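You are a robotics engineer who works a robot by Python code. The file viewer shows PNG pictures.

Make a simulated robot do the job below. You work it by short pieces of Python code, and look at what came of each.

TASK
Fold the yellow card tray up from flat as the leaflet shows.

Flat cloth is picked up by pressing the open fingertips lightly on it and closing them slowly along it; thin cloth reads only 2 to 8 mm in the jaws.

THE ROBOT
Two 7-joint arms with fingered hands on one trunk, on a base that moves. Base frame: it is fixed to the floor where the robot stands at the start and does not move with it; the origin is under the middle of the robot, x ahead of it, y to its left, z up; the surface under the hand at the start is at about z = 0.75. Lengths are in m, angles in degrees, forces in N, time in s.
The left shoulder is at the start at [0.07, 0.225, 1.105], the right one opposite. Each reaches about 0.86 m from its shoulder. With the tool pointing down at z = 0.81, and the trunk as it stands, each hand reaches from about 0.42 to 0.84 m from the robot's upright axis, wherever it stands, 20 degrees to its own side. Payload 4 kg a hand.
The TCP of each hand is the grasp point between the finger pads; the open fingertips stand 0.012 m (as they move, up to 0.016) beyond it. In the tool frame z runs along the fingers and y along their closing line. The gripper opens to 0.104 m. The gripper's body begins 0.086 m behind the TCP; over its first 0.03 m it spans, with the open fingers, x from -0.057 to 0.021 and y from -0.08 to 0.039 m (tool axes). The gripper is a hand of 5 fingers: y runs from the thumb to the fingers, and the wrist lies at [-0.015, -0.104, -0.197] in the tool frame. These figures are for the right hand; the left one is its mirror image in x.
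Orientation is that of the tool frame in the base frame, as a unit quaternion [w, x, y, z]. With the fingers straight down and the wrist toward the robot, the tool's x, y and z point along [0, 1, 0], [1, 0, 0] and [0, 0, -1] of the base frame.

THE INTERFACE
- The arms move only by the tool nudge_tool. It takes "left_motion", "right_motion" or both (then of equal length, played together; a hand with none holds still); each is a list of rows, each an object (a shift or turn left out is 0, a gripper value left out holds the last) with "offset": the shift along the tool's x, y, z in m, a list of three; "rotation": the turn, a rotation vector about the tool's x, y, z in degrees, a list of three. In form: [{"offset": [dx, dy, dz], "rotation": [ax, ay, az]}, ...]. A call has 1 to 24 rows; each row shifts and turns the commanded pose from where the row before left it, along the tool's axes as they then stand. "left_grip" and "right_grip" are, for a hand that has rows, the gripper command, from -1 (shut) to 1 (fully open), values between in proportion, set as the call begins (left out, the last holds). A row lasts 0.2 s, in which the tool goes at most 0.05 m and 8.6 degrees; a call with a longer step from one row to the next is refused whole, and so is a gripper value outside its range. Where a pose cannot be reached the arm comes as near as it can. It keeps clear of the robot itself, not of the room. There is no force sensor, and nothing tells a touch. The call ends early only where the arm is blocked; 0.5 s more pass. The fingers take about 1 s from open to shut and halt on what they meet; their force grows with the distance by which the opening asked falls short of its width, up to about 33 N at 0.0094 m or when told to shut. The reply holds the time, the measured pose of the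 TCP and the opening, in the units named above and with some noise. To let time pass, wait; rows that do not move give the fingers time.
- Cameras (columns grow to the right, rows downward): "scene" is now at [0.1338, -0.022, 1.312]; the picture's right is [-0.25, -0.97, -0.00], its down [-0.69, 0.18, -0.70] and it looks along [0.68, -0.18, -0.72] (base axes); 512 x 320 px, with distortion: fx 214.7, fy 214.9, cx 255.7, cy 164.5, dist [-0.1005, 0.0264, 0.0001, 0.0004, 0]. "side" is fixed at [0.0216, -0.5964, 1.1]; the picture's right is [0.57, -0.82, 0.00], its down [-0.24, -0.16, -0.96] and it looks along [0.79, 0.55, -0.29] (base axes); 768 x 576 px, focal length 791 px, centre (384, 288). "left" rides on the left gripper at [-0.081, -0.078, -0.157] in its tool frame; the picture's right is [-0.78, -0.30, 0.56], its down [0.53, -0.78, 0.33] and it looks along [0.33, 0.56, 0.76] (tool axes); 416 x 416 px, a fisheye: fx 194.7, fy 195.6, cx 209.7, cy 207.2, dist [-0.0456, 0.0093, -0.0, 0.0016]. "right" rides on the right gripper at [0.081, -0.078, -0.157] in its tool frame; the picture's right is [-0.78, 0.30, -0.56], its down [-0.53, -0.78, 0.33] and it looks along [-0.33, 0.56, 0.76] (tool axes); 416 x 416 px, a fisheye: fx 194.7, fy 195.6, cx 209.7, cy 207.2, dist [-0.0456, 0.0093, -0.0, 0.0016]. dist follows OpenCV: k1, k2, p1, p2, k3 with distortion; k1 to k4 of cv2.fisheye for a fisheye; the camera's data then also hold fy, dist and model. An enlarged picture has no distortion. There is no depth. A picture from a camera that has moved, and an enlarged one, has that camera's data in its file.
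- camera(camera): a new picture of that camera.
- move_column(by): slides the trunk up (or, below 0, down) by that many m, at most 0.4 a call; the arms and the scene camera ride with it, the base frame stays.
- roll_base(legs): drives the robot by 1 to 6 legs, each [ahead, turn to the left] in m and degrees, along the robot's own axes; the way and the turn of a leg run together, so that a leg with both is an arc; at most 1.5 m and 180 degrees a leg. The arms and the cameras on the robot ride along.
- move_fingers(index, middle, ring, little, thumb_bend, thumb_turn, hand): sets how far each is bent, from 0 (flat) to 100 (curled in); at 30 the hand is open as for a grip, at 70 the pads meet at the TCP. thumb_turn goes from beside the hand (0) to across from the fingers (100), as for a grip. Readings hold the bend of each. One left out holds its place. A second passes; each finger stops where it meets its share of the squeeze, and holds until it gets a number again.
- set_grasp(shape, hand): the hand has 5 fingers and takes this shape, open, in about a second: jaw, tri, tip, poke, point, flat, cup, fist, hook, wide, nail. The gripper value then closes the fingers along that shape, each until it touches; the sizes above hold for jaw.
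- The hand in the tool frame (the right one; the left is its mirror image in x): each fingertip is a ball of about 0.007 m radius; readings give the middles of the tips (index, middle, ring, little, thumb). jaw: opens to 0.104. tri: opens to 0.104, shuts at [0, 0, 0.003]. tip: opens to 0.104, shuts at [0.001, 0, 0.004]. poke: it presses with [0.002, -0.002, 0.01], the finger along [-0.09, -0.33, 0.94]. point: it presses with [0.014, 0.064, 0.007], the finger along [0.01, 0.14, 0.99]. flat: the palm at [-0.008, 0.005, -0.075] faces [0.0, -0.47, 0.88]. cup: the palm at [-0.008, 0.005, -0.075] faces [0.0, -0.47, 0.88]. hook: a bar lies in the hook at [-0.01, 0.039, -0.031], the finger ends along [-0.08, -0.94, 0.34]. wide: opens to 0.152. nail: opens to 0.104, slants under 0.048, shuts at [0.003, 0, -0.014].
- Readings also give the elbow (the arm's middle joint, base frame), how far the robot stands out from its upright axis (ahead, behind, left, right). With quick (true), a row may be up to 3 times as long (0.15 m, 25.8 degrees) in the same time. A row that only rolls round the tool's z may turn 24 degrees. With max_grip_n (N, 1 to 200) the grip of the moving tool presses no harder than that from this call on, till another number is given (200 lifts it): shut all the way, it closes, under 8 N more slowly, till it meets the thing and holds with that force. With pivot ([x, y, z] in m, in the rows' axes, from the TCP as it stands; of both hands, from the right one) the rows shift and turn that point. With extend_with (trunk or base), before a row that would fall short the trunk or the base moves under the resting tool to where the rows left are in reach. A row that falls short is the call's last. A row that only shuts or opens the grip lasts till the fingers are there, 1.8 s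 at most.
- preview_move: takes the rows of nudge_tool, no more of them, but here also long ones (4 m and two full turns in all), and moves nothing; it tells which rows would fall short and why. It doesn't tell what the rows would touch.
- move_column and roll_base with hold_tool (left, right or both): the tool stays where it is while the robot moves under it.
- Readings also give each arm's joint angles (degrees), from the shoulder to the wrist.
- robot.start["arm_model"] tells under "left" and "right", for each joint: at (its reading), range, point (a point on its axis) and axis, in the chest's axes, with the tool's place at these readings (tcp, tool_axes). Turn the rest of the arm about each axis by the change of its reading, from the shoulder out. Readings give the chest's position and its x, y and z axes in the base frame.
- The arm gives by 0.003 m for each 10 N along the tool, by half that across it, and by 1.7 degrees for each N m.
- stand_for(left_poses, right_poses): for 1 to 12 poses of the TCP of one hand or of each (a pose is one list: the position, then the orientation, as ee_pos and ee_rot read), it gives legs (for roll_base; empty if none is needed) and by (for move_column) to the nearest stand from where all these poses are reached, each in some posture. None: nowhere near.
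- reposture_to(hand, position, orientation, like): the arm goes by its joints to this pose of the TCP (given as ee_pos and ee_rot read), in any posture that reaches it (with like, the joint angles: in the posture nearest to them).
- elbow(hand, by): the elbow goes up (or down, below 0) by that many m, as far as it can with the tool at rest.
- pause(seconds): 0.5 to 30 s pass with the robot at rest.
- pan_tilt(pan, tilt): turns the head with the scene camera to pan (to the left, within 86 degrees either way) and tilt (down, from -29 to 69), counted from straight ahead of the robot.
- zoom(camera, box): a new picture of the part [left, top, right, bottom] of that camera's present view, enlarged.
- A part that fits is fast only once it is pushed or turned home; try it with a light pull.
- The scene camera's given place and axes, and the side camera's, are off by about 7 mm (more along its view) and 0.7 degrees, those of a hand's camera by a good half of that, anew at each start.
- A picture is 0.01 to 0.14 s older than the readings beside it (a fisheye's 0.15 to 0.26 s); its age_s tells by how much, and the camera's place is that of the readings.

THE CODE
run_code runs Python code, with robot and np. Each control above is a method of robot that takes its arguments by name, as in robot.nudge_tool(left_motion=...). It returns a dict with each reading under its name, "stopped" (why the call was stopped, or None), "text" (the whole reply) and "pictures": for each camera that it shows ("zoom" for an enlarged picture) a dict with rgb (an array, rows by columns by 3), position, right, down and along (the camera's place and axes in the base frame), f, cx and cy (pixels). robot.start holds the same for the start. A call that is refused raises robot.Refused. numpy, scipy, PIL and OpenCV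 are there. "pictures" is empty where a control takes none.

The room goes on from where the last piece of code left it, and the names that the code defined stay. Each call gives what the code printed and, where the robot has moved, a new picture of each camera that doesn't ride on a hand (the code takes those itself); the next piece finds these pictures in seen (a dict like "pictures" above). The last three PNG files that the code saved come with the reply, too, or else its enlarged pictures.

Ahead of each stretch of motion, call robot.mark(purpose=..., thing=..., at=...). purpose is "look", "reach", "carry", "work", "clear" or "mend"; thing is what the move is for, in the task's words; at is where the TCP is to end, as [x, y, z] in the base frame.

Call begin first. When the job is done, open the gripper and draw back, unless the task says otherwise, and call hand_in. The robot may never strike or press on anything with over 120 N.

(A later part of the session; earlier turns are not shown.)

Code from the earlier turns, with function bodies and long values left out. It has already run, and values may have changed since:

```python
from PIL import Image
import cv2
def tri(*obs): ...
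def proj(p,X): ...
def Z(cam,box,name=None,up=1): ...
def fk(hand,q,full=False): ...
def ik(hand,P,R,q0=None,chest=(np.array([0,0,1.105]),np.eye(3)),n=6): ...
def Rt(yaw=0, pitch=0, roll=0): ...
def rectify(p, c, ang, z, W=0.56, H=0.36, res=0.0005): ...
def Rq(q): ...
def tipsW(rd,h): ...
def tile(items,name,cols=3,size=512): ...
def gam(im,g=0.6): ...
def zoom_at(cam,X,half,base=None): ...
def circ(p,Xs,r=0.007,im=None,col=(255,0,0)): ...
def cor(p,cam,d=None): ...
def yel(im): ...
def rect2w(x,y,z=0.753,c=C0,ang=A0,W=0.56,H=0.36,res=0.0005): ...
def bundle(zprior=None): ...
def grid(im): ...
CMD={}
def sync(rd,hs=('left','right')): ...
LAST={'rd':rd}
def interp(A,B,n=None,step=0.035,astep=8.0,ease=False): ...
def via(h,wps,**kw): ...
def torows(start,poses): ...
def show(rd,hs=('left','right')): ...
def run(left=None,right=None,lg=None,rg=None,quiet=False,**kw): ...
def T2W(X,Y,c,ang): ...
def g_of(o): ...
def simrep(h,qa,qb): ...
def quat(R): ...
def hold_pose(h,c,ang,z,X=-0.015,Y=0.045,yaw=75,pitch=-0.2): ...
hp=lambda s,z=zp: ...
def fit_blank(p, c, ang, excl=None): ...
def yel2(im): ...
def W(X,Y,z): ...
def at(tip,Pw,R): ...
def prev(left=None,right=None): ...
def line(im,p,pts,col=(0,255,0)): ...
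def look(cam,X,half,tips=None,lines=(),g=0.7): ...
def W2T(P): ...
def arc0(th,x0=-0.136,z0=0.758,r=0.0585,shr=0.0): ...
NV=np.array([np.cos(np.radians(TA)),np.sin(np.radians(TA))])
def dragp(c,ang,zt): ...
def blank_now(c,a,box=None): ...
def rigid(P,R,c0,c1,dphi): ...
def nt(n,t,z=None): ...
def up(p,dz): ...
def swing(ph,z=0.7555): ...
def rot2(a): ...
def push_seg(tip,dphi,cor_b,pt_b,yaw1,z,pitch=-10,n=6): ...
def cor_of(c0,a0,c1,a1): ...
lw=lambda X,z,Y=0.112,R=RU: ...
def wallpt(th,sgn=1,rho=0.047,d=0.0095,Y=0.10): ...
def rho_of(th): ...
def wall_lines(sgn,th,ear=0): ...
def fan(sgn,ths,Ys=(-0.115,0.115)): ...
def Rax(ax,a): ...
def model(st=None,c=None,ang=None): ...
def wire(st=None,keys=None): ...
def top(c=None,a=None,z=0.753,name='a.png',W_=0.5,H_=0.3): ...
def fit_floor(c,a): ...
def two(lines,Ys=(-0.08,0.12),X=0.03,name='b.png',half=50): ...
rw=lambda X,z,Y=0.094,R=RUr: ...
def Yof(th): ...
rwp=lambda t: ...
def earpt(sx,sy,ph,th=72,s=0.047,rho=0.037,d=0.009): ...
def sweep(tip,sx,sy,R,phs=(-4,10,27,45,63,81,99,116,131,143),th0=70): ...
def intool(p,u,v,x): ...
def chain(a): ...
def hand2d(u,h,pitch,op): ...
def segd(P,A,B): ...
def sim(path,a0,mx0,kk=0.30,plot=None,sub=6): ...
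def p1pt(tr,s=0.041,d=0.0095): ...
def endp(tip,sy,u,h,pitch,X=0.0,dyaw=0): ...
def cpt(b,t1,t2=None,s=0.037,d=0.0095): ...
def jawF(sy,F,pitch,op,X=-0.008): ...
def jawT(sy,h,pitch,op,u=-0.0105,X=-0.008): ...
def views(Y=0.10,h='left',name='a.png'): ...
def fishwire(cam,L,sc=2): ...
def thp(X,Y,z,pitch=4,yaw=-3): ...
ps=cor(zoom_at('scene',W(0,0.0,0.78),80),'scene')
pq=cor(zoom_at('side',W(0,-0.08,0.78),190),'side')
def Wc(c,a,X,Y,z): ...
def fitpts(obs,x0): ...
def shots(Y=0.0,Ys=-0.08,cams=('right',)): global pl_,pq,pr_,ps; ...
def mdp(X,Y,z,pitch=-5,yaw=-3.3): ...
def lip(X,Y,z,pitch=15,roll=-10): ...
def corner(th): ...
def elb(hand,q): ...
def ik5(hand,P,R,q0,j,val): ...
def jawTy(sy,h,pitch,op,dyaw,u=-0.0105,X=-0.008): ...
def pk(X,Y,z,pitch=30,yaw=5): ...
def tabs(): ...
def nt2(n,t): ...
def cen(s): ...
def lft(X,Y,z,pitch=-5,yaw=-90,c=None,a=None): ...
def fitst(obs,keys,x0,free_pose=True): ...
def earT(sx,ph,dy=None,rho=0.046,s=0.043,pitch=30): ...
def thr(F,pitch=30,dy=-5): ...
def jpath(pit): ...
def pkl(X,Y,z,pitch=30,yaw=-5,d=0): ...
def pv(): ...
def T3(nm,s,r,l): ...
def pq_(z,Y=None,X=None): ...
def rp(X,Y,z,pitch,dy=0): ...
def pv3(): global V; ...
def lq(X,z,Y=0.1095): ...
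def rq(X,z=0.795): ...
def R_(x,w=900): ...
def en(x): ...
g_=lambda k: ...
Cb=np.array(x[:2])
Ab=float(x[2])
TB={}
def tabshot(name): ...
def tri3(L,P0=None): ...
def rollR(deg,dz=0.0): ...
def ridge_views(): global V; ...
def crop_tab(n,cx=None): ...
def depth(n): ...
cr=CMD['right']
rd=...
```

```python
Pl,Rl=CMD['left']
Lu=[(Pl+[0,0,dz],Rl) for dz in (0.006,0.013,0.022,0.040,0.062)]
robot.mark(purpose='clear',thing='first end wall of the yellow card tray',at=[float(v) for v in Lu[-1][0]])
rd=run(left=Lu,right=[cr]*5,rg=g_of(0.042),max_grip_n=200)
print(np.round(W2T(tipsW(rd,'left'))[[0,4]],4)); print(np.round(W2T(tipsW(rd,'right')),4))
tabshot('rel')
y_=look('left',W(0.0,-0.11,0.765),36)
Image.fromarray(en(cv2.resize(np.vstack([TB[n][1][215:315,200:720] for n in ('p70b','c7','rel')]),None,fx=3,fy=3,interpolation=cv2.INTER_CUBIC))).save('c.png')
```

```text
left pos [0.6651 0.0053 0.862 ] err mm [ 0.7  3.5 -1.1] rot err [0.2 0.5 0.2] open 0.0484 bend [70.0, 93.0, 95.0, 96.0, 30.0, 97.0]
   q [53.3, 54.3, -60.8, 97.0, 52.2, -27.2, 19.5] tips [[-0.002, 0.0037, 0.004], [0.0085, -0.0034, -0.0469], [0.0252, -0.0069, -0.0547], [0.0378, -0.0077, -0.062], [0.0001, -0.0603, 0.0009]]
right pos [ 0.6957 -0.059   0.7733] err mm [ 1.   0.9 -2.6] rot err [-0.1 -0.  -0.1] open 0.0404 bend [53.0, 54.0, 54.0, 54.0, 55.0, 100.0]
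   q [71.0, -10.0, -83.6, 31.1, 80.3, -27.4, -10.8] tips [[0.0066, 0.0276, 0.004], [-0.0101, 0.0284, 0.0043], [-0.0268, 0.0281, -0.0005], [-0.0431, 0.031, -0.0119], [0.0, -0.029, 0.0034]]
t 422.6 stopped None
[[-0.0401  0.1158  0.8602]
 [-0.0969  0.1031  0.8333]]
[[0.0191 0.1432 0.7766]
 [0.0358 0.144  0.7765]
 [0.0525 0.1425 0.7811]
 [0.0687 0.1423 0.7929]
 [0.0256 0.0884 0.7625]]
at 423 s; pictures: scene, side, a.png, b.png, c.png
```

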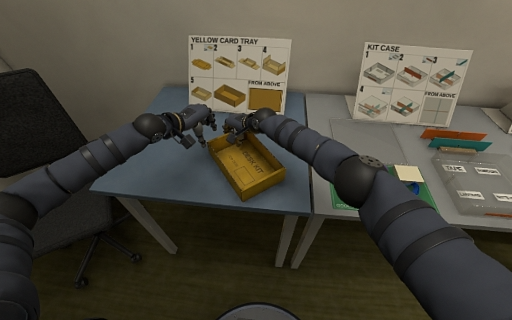

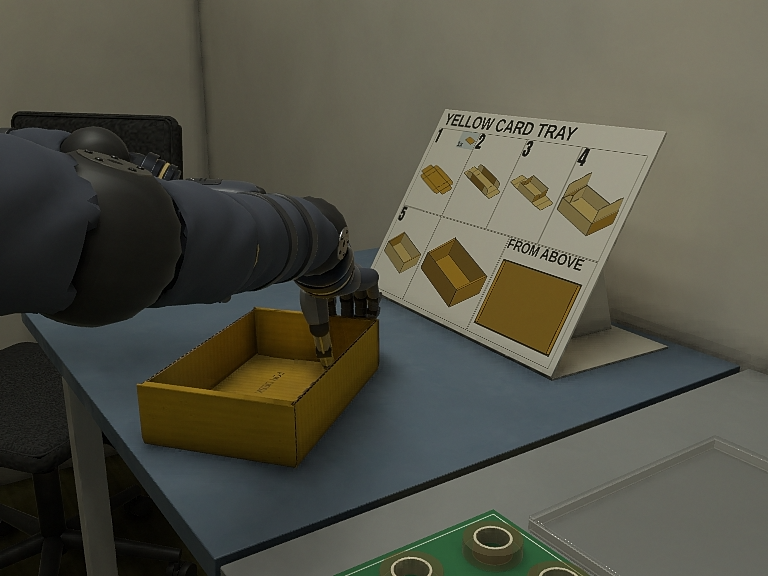

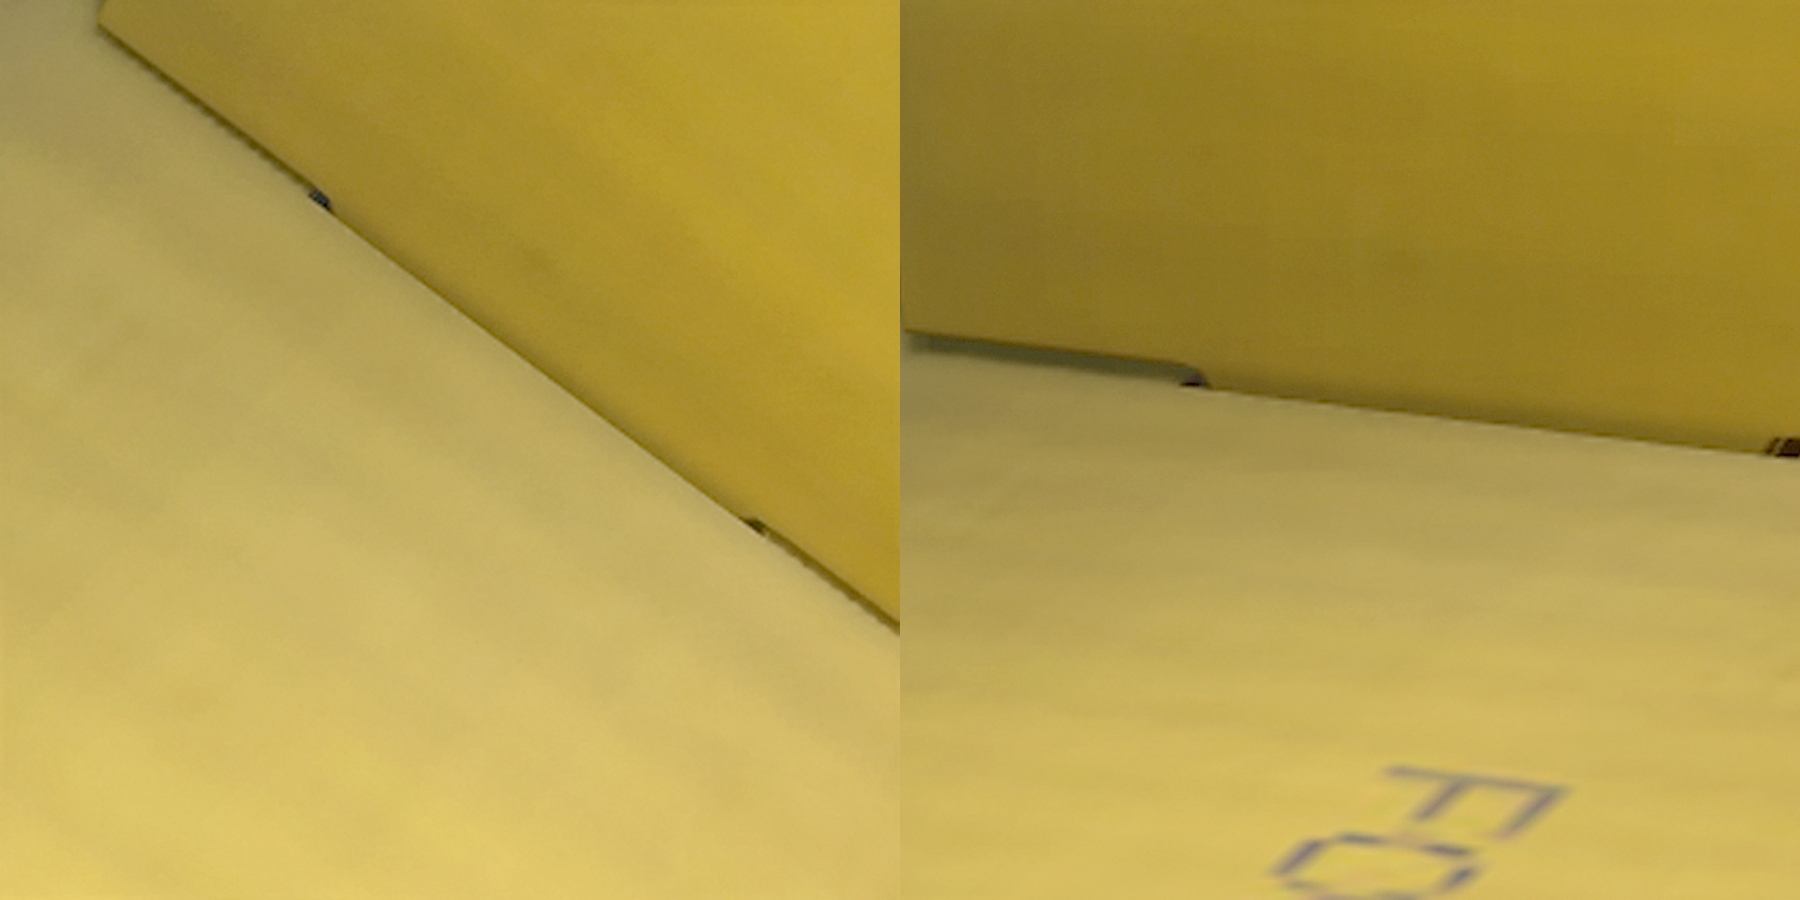

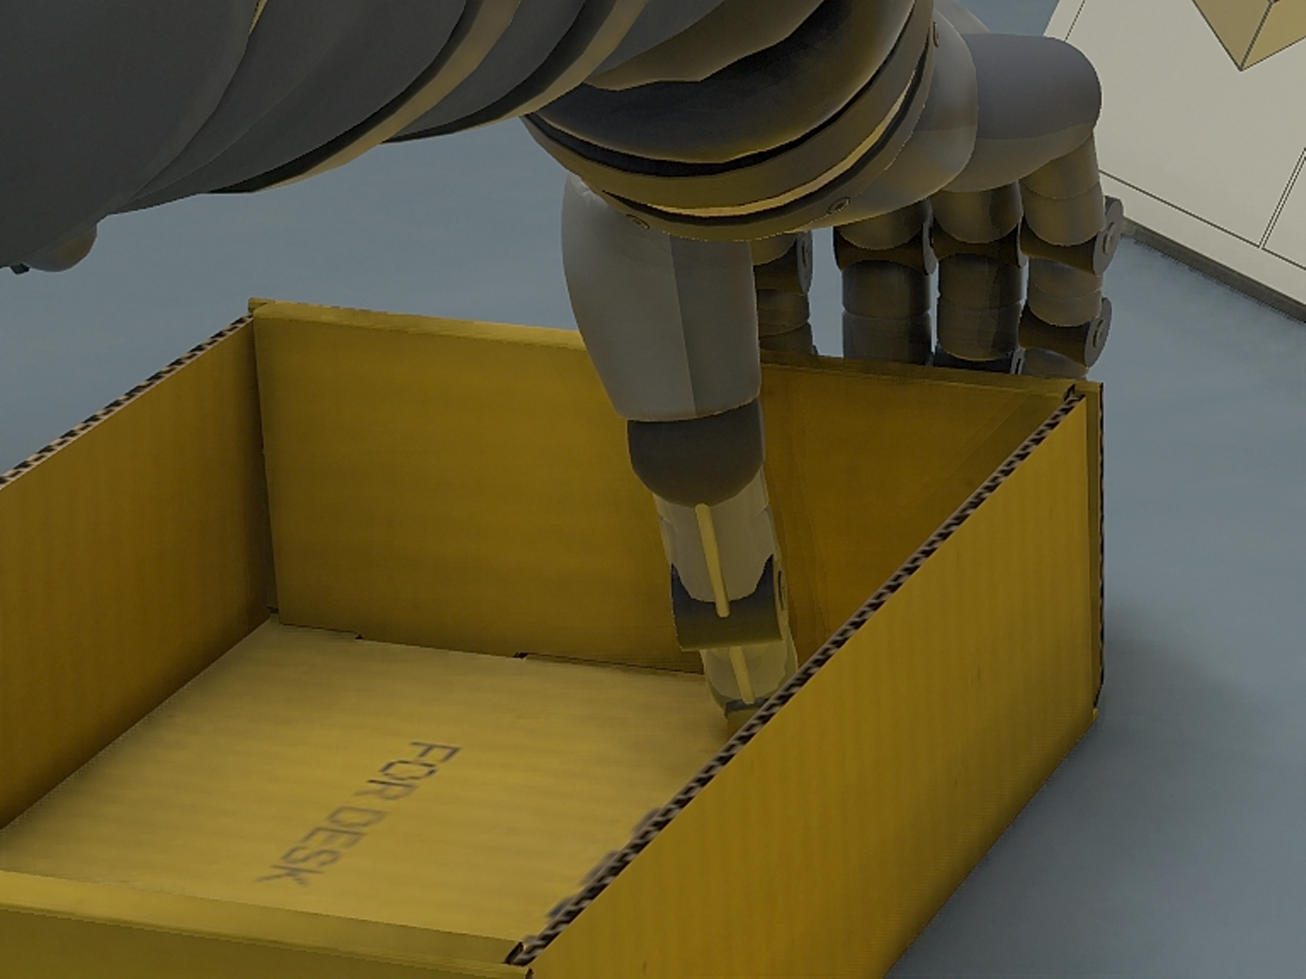

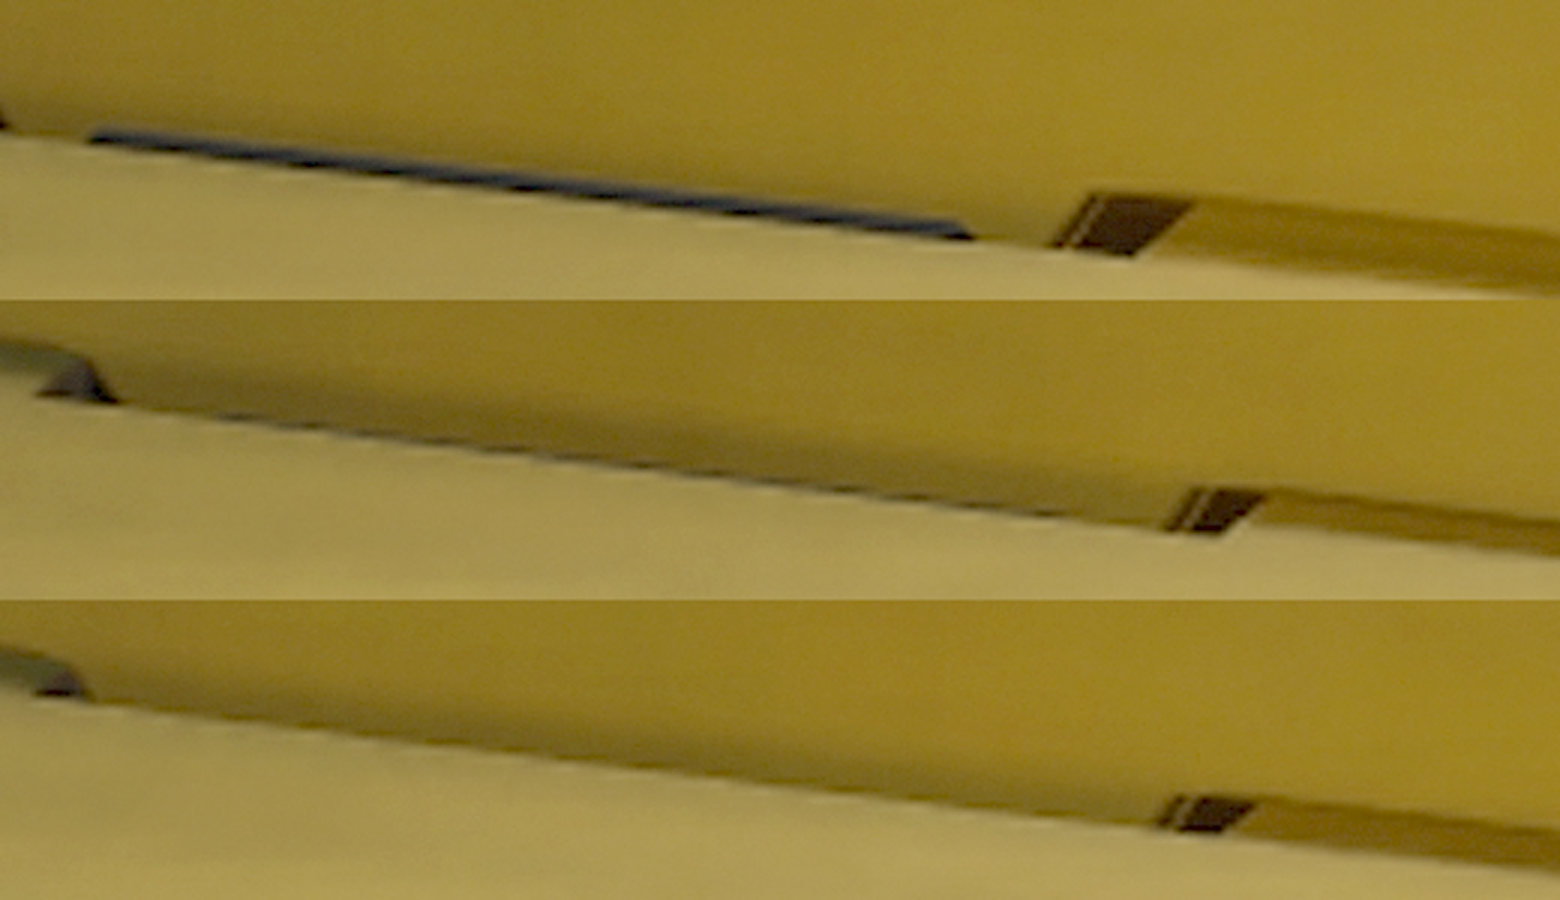

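```python
Pr,Rr=CMD['right']; Pl,Rl=CMD['left']
Ru=[(Pr+[0,0,dz],Rr) for dz in (0.018,0.050,0.085)]
Lu=[(Pl+[0,0,dz],Rl) for dz in (0.006,0.012,0.018)]
Lf=(np.array([0.48,0.19,0.94]),Rt(-50,22)); Rf=(np.array([0.485,-0.27,0.945]),Rt(20,15))
Lb=interp(Lu[-1],Lf,n=8); Rb=interp(Ru[-1],Rf,n=8)
if prev(left=Lu+Lb,right=Ru+Rb):
    robot.mark(purpose='clear',thing='yellow card tray',at=[float(v) for v in Rf[0]])
    rd=run(left=Lu+Lb,right=Ru+Rb,rg=g_of(0.06))
    print(rd['right_elbow'],rd['left_elbow'])
    if not rd['stopped']:
        robot.set_grasp(shape='jaw',hand='left'); rd=robot.set_grasp(shape='jaw',hand='right'); LAST['rd']=rd; show(rd,['left','right'])
    shots(0.0,0.0,cams=())
    y_=look('left',W(0.0,-0.11,0.765),24); z_=look('right',W(0.0,0.11,0.765),22)
    tile([en(cv2.resize(y_,(850,850),interpolation=cv2.INTER_CUBIC)),en(cv2.resize(z_,(850,850),interpolation=cv2.INTER_CUBIC))],'c.png',2)
```

```text
every row is in reach
left pos [0.4818 0.1876 0.9407] err mm [ 1.8 -2.4  0.7] rot err [0.1 0.1 0.4] open 0.0494 bend [70.0, 93.0, 95.0, 96.0, 34.0, 97.0]
   q [48.0, 108.8, -60.7, 135.8, 86.4, -14.6, 5.2] tips [[-0.002, 0.0037, 0.004], [0.0085, -0.0034, -0.0469], [0.0252, -0.0069, -0.0547], [0.0378, -0.0077, -0.062], [0.0, -0.0609, 0.0009]]
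right pos [ 0.4891 -0.2691  0.9485] err mm [4.1 0.9 3.5] rot err [-0.2 -0.1  0.1] open 0.0583 bend [47.0, 47.0, 47.0, 47.0, 48.0, 100.0]
   q [89.8, 50.7, -88.7, 107.3, 71.3, -41.8, 23.9] tips [[0.006, 0.0365, 0.0042], [-0.0108, 0.0368, 0.0036], [-0.0269, 0.037, 0.0], [-0.0422, 0.0401, -0.0134], [0.0003, -0.0383, 0.003]]
t 426.1 stopped None
[0.0894, -0.5012, 1.1044] [0.1849, 0.5471, 1.1731]
left pos [0.4827 0.1879 0.9401] err mm [ 2.7 -2.1  0.1] rot err [0.1 0.1 0.4] open 0.0982 bend [31.0, 30.0, 30.0, 34.0, 33.0, 97.0]
   q [48.0, 108.7, -60.7, 135.8, 86.2, -14.5, 5.3] tips [[-0.0057, 0.0568, 0.0032], [0.0106, 0.0586, 0.0038], [0.0274, 0.059, 0.0004], [0.0428, 0.0531, -0.0166], [-0.0002, -0.0584, 0.0017]]
right pos [ 0.4893 -0.2692  0.9481] err mm [4.3 0.8 3.1] rot err [-0.2 -0.1  0.1] open 0.0984 bend [33.0, 30.0, 30.0, 33.0, 33.0, 97.0]
   q [89.7, 50.8, -88.7, 107.3, 71.3, -41.8, 23.9] tips [[0.0058, 0.0532, 0.0037], [-0.0123, 0.0579, 0.0039], [-0.0273, 0.059, 0.0002], [-0.0433, 0.0548, -0.0182], [-0.0003, -0.0591, 0.0022]]
t 428.0 stopped None
at 428 s; pictures: scene, side, a.png, b.png, c.png
```

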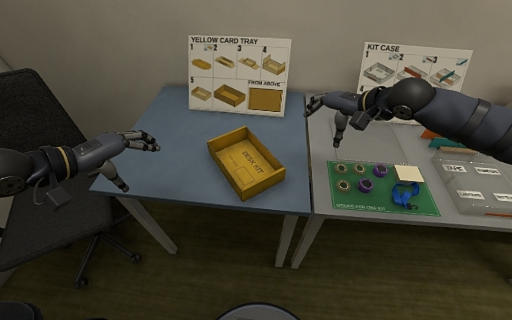

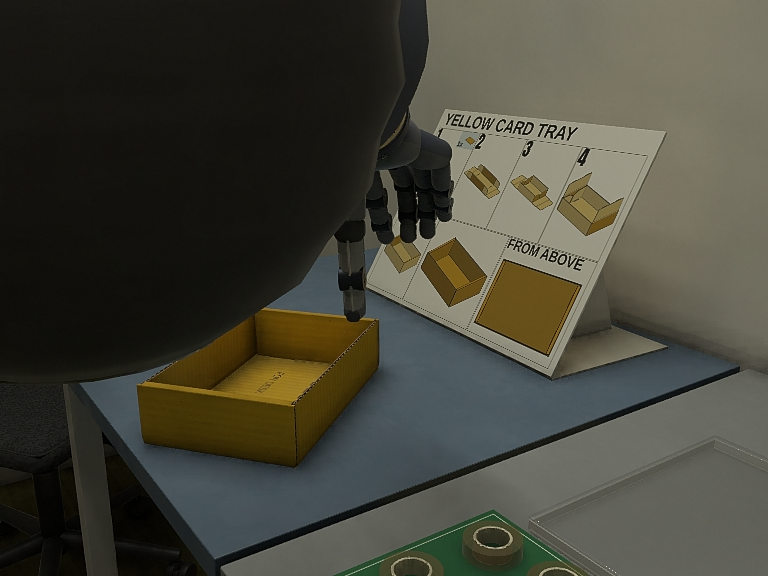

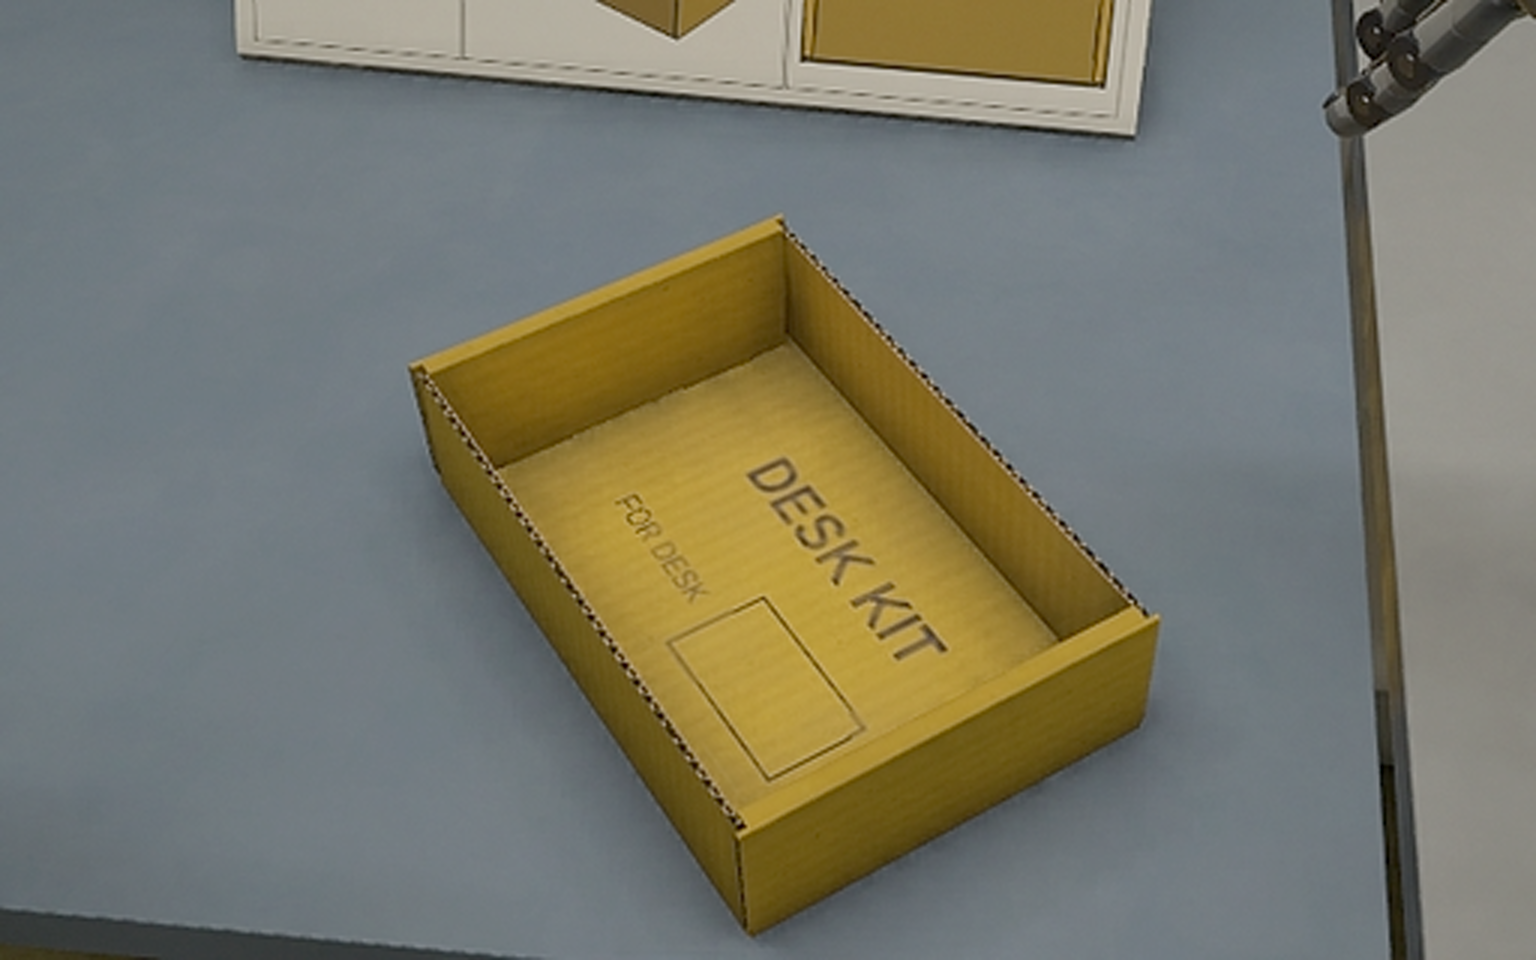

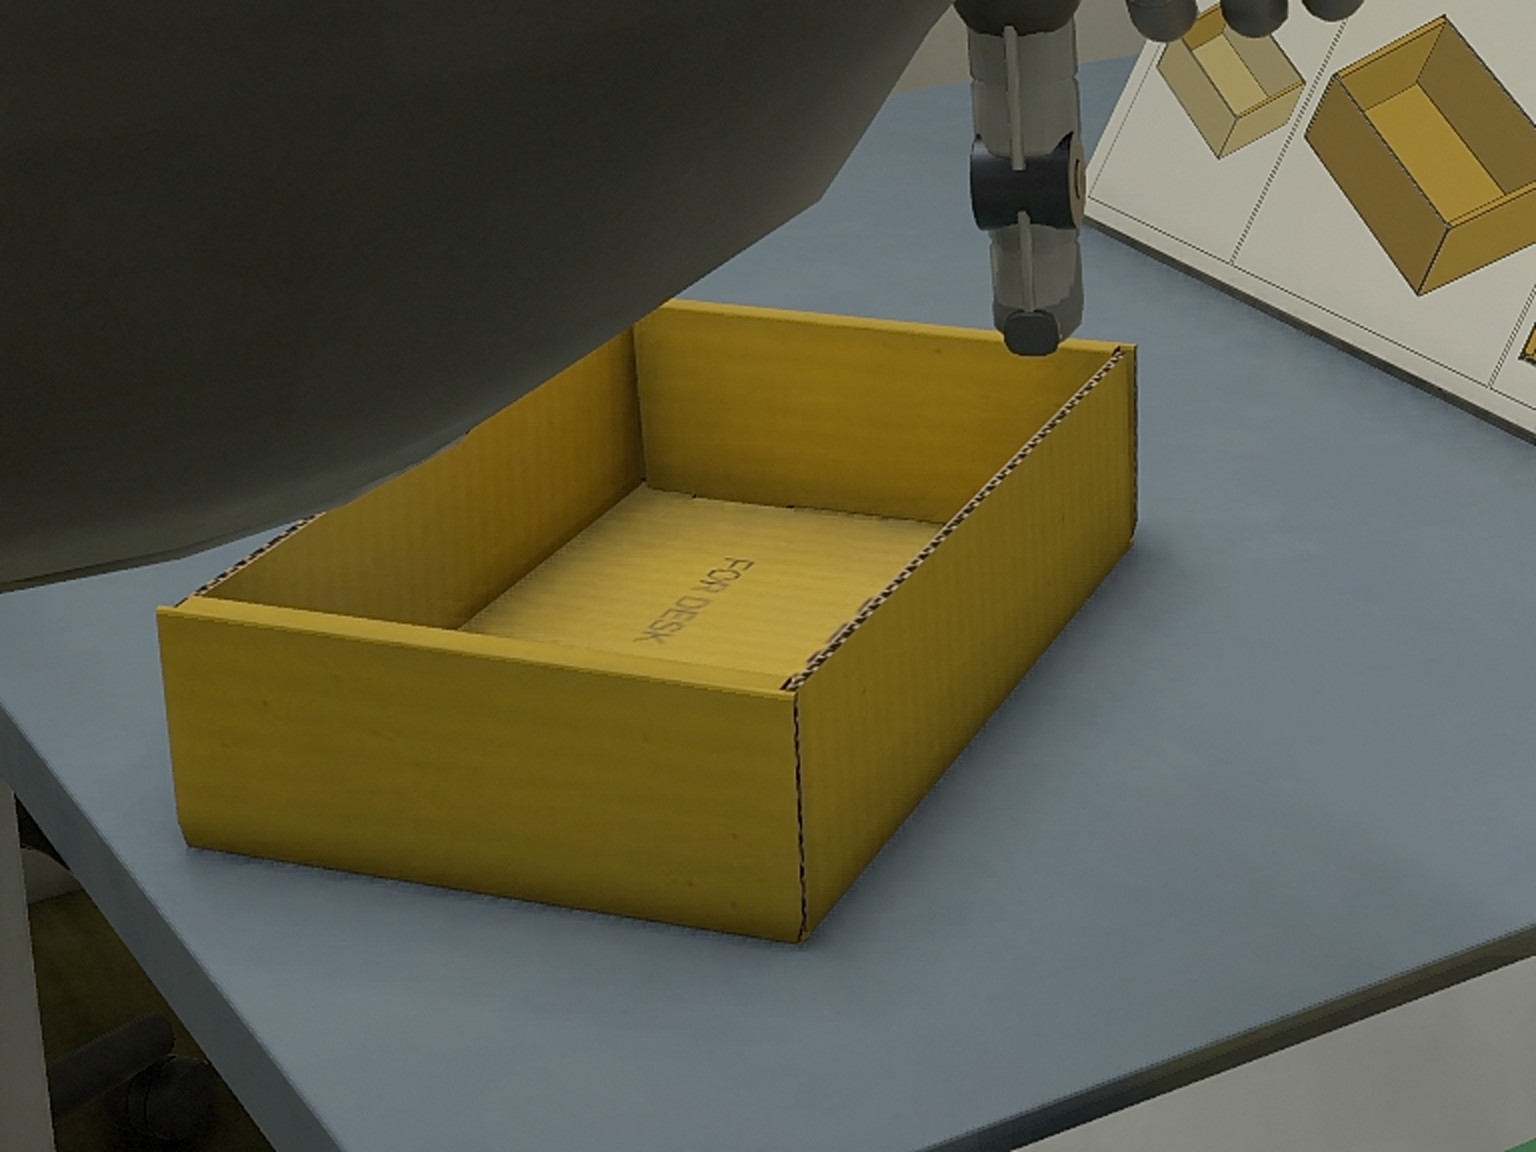

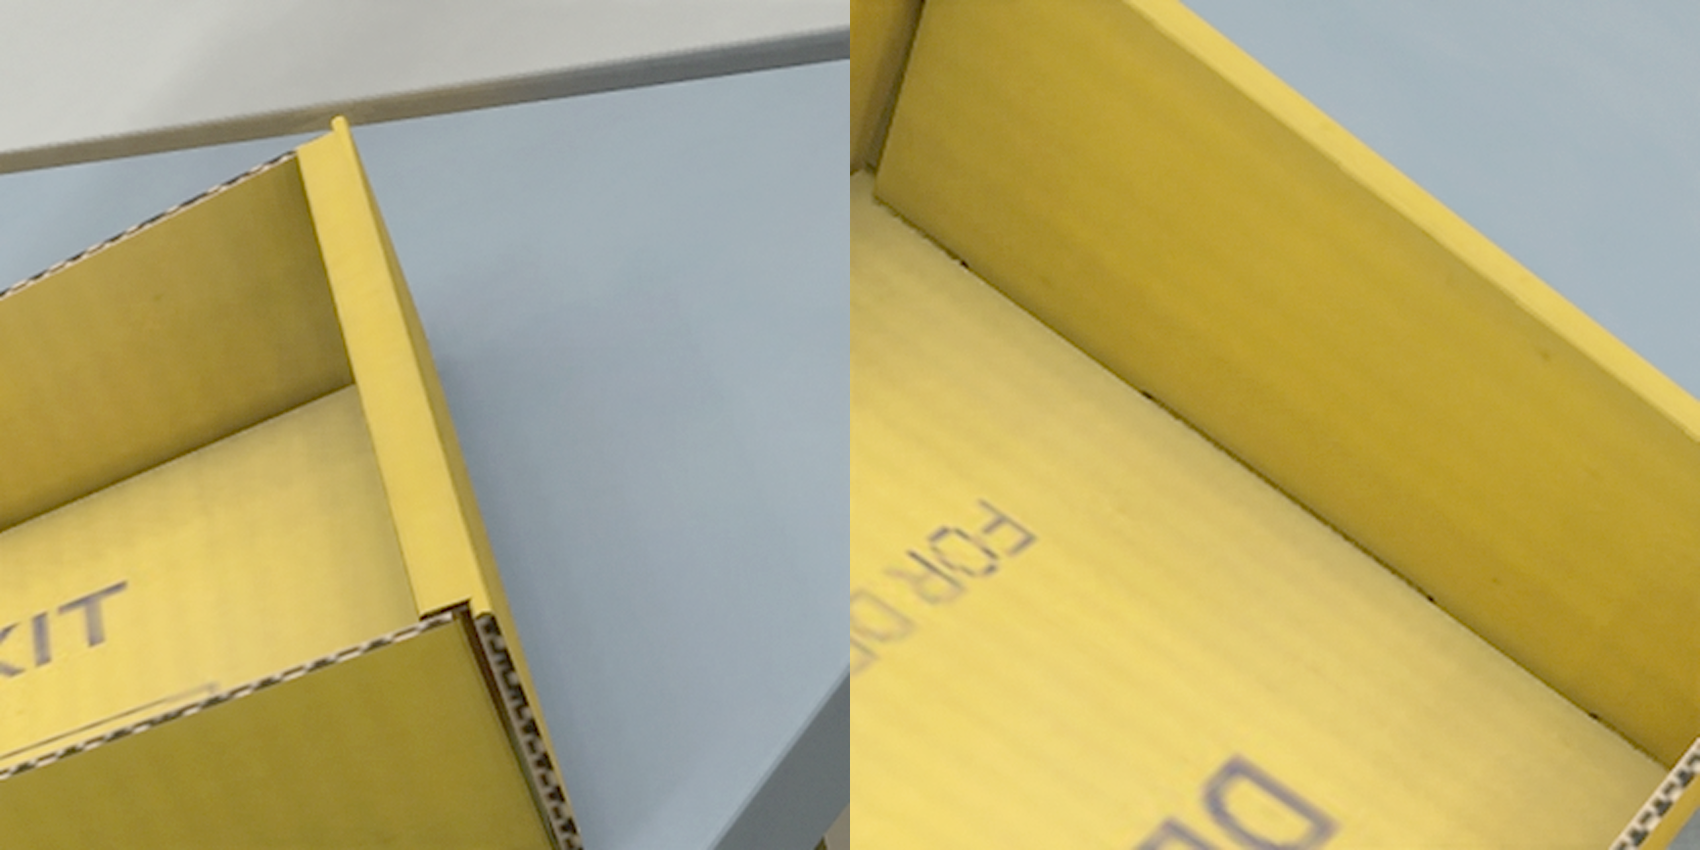

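```python
obs=[(ps,3,(752,936),('p',-0.0775,-0.119,0.751)),(ps,3,(1142,722),('p',0.0775,-0.119,0.751)),(pq,2,(802,942),('p',0.0775,-0.119,0.751)),(pq,2,(187,846),('p',-0.0775,-0.119,0.751)),
(ps,3,(410,366),('p',-0.0775,0.1185,0.8125)),(ps,3,(781,214),('p',0.0775,0.1185,0.8125)),(pq,2,(1136,346),('p',0.0775,0.1185,0.8125)),(ps,3,(741,824),('w',-1,-1)),(pq,2,(793,684),('w',1,-1)),(ps,3,(421,372),('w',-1,1)),(ps,3,(782,224),('w',1,1)),(pq,2,(1122,351),('w',1,1))]
x=fitpts(obs,[Cb[0],Cb[1],Ab-8,90,90]); Cb=np.array(x[:2]);Ab=float(x[2])
print('corners n',[round(float(W(sx*.0775,sy*.119,0)[:2]@NV[:2]),3) for sx in (-1,1) for sy in (-1,1)])
s0=robot.start['pictures']['scene']['rgb']; s1=robot.camera(camera='scene')['pictures']['scene']['rgb']
Image.fromarray(cv2.resize(np.vstack([gam(s0,0.7),gam(s1,0.7)]),None,fx=2.4,fy=2.4,interpolation=cv2.INTER_CUBIC)).save('a.png')
d0=robot.start['pictures']['side']['rgb']; d1=robot.camera(camera='side')['pictures']['side']['rgb']
Image.fromarray(np.hstack([gam(d0,0.7),gam(d1,0.7)])).save('b.png')
```

```text
[  0.5811  -0.0744 -72.5693  91.385   91.3126] res mm [-0.5  0.7 -0.3  1.2  1.2  0.1  0.6 -0.8  0.3 -0.3  0.2  0.3 -0.6 -0.9
 -0.6 -0.8  0.7  0.4  0.4  0.5 -0.4  1.2 -0.   0.9]
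corners n [0.427, 0.613, 0.524, 0.71]
at 428 s; pictures: a.png, b.png
```

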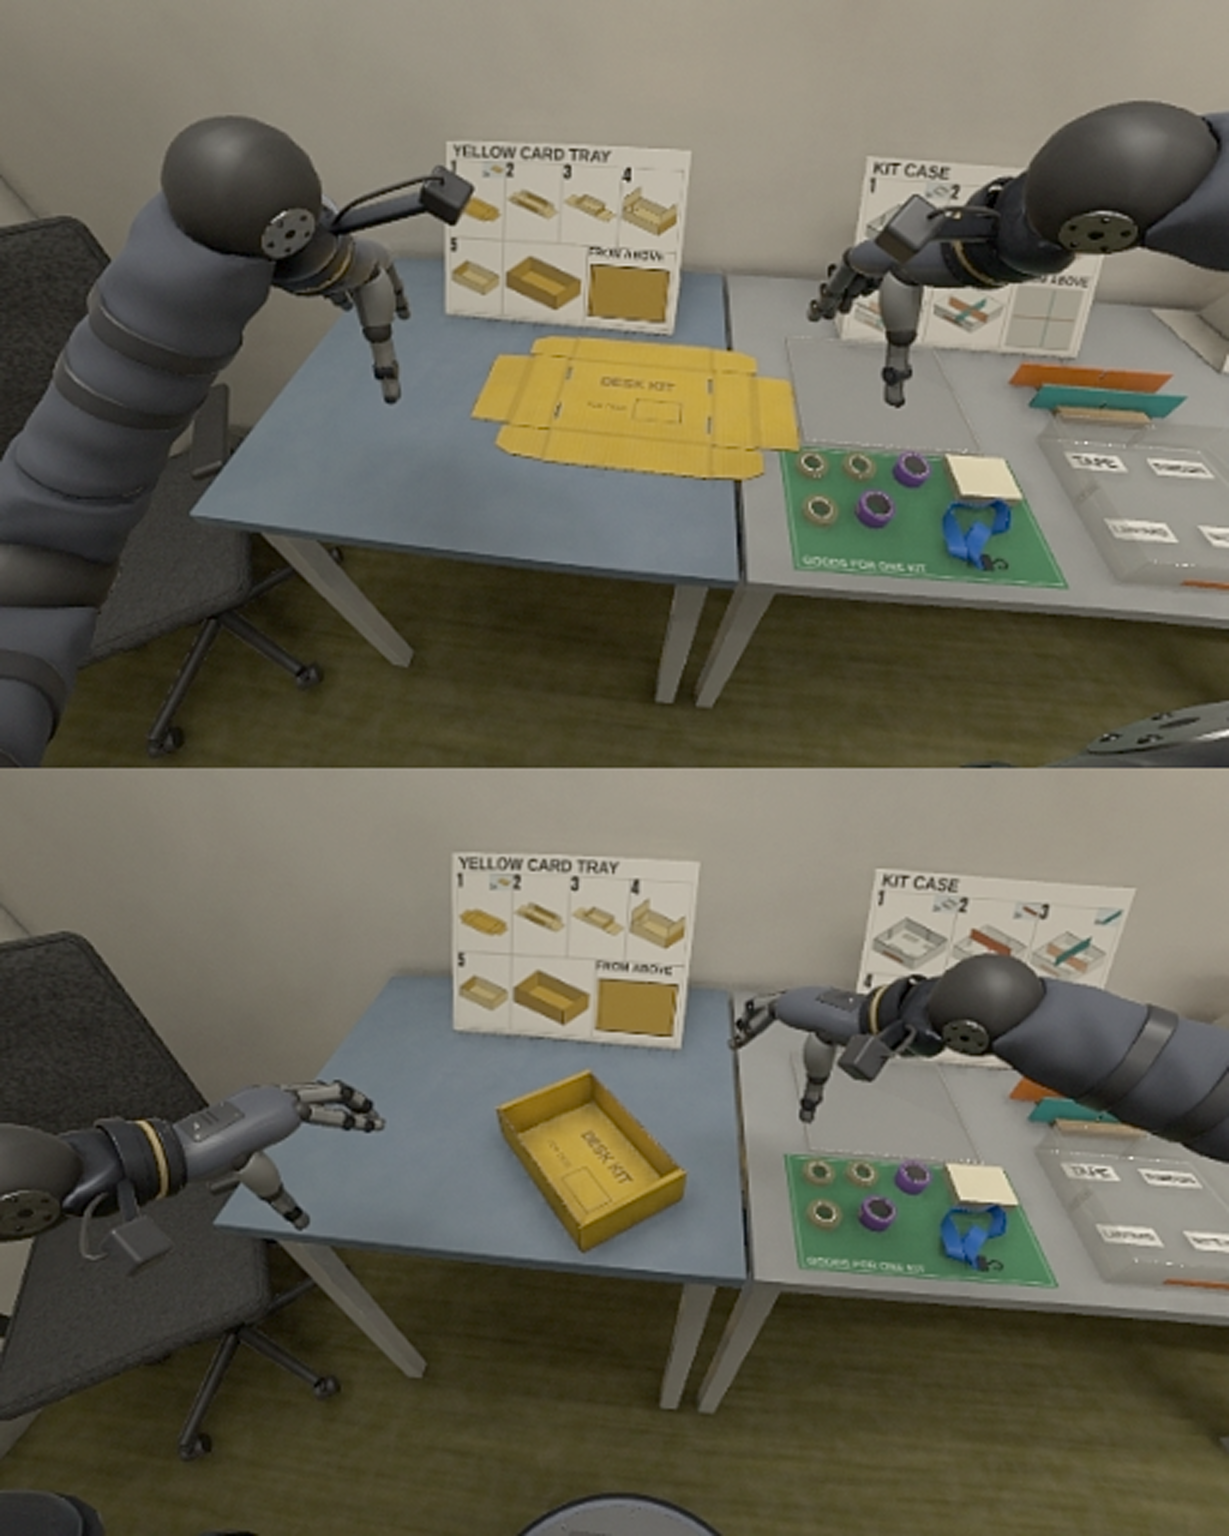

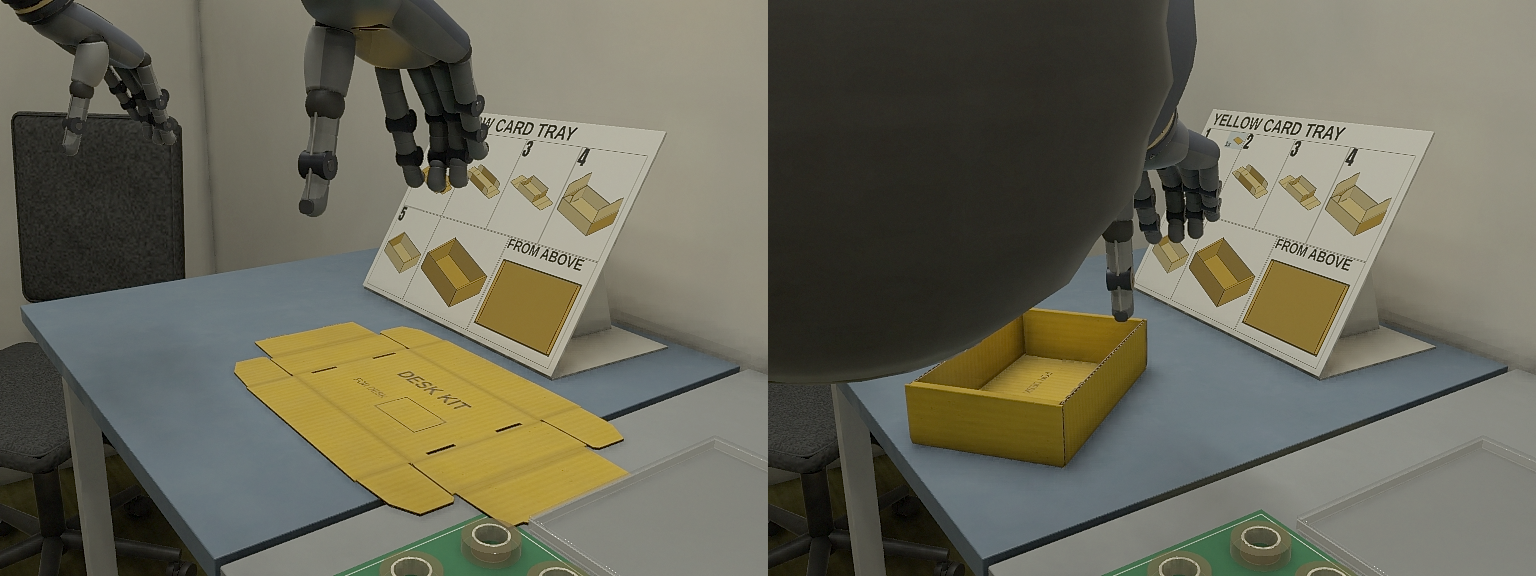

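Request:
hand_in()

```text
Handed in.
```

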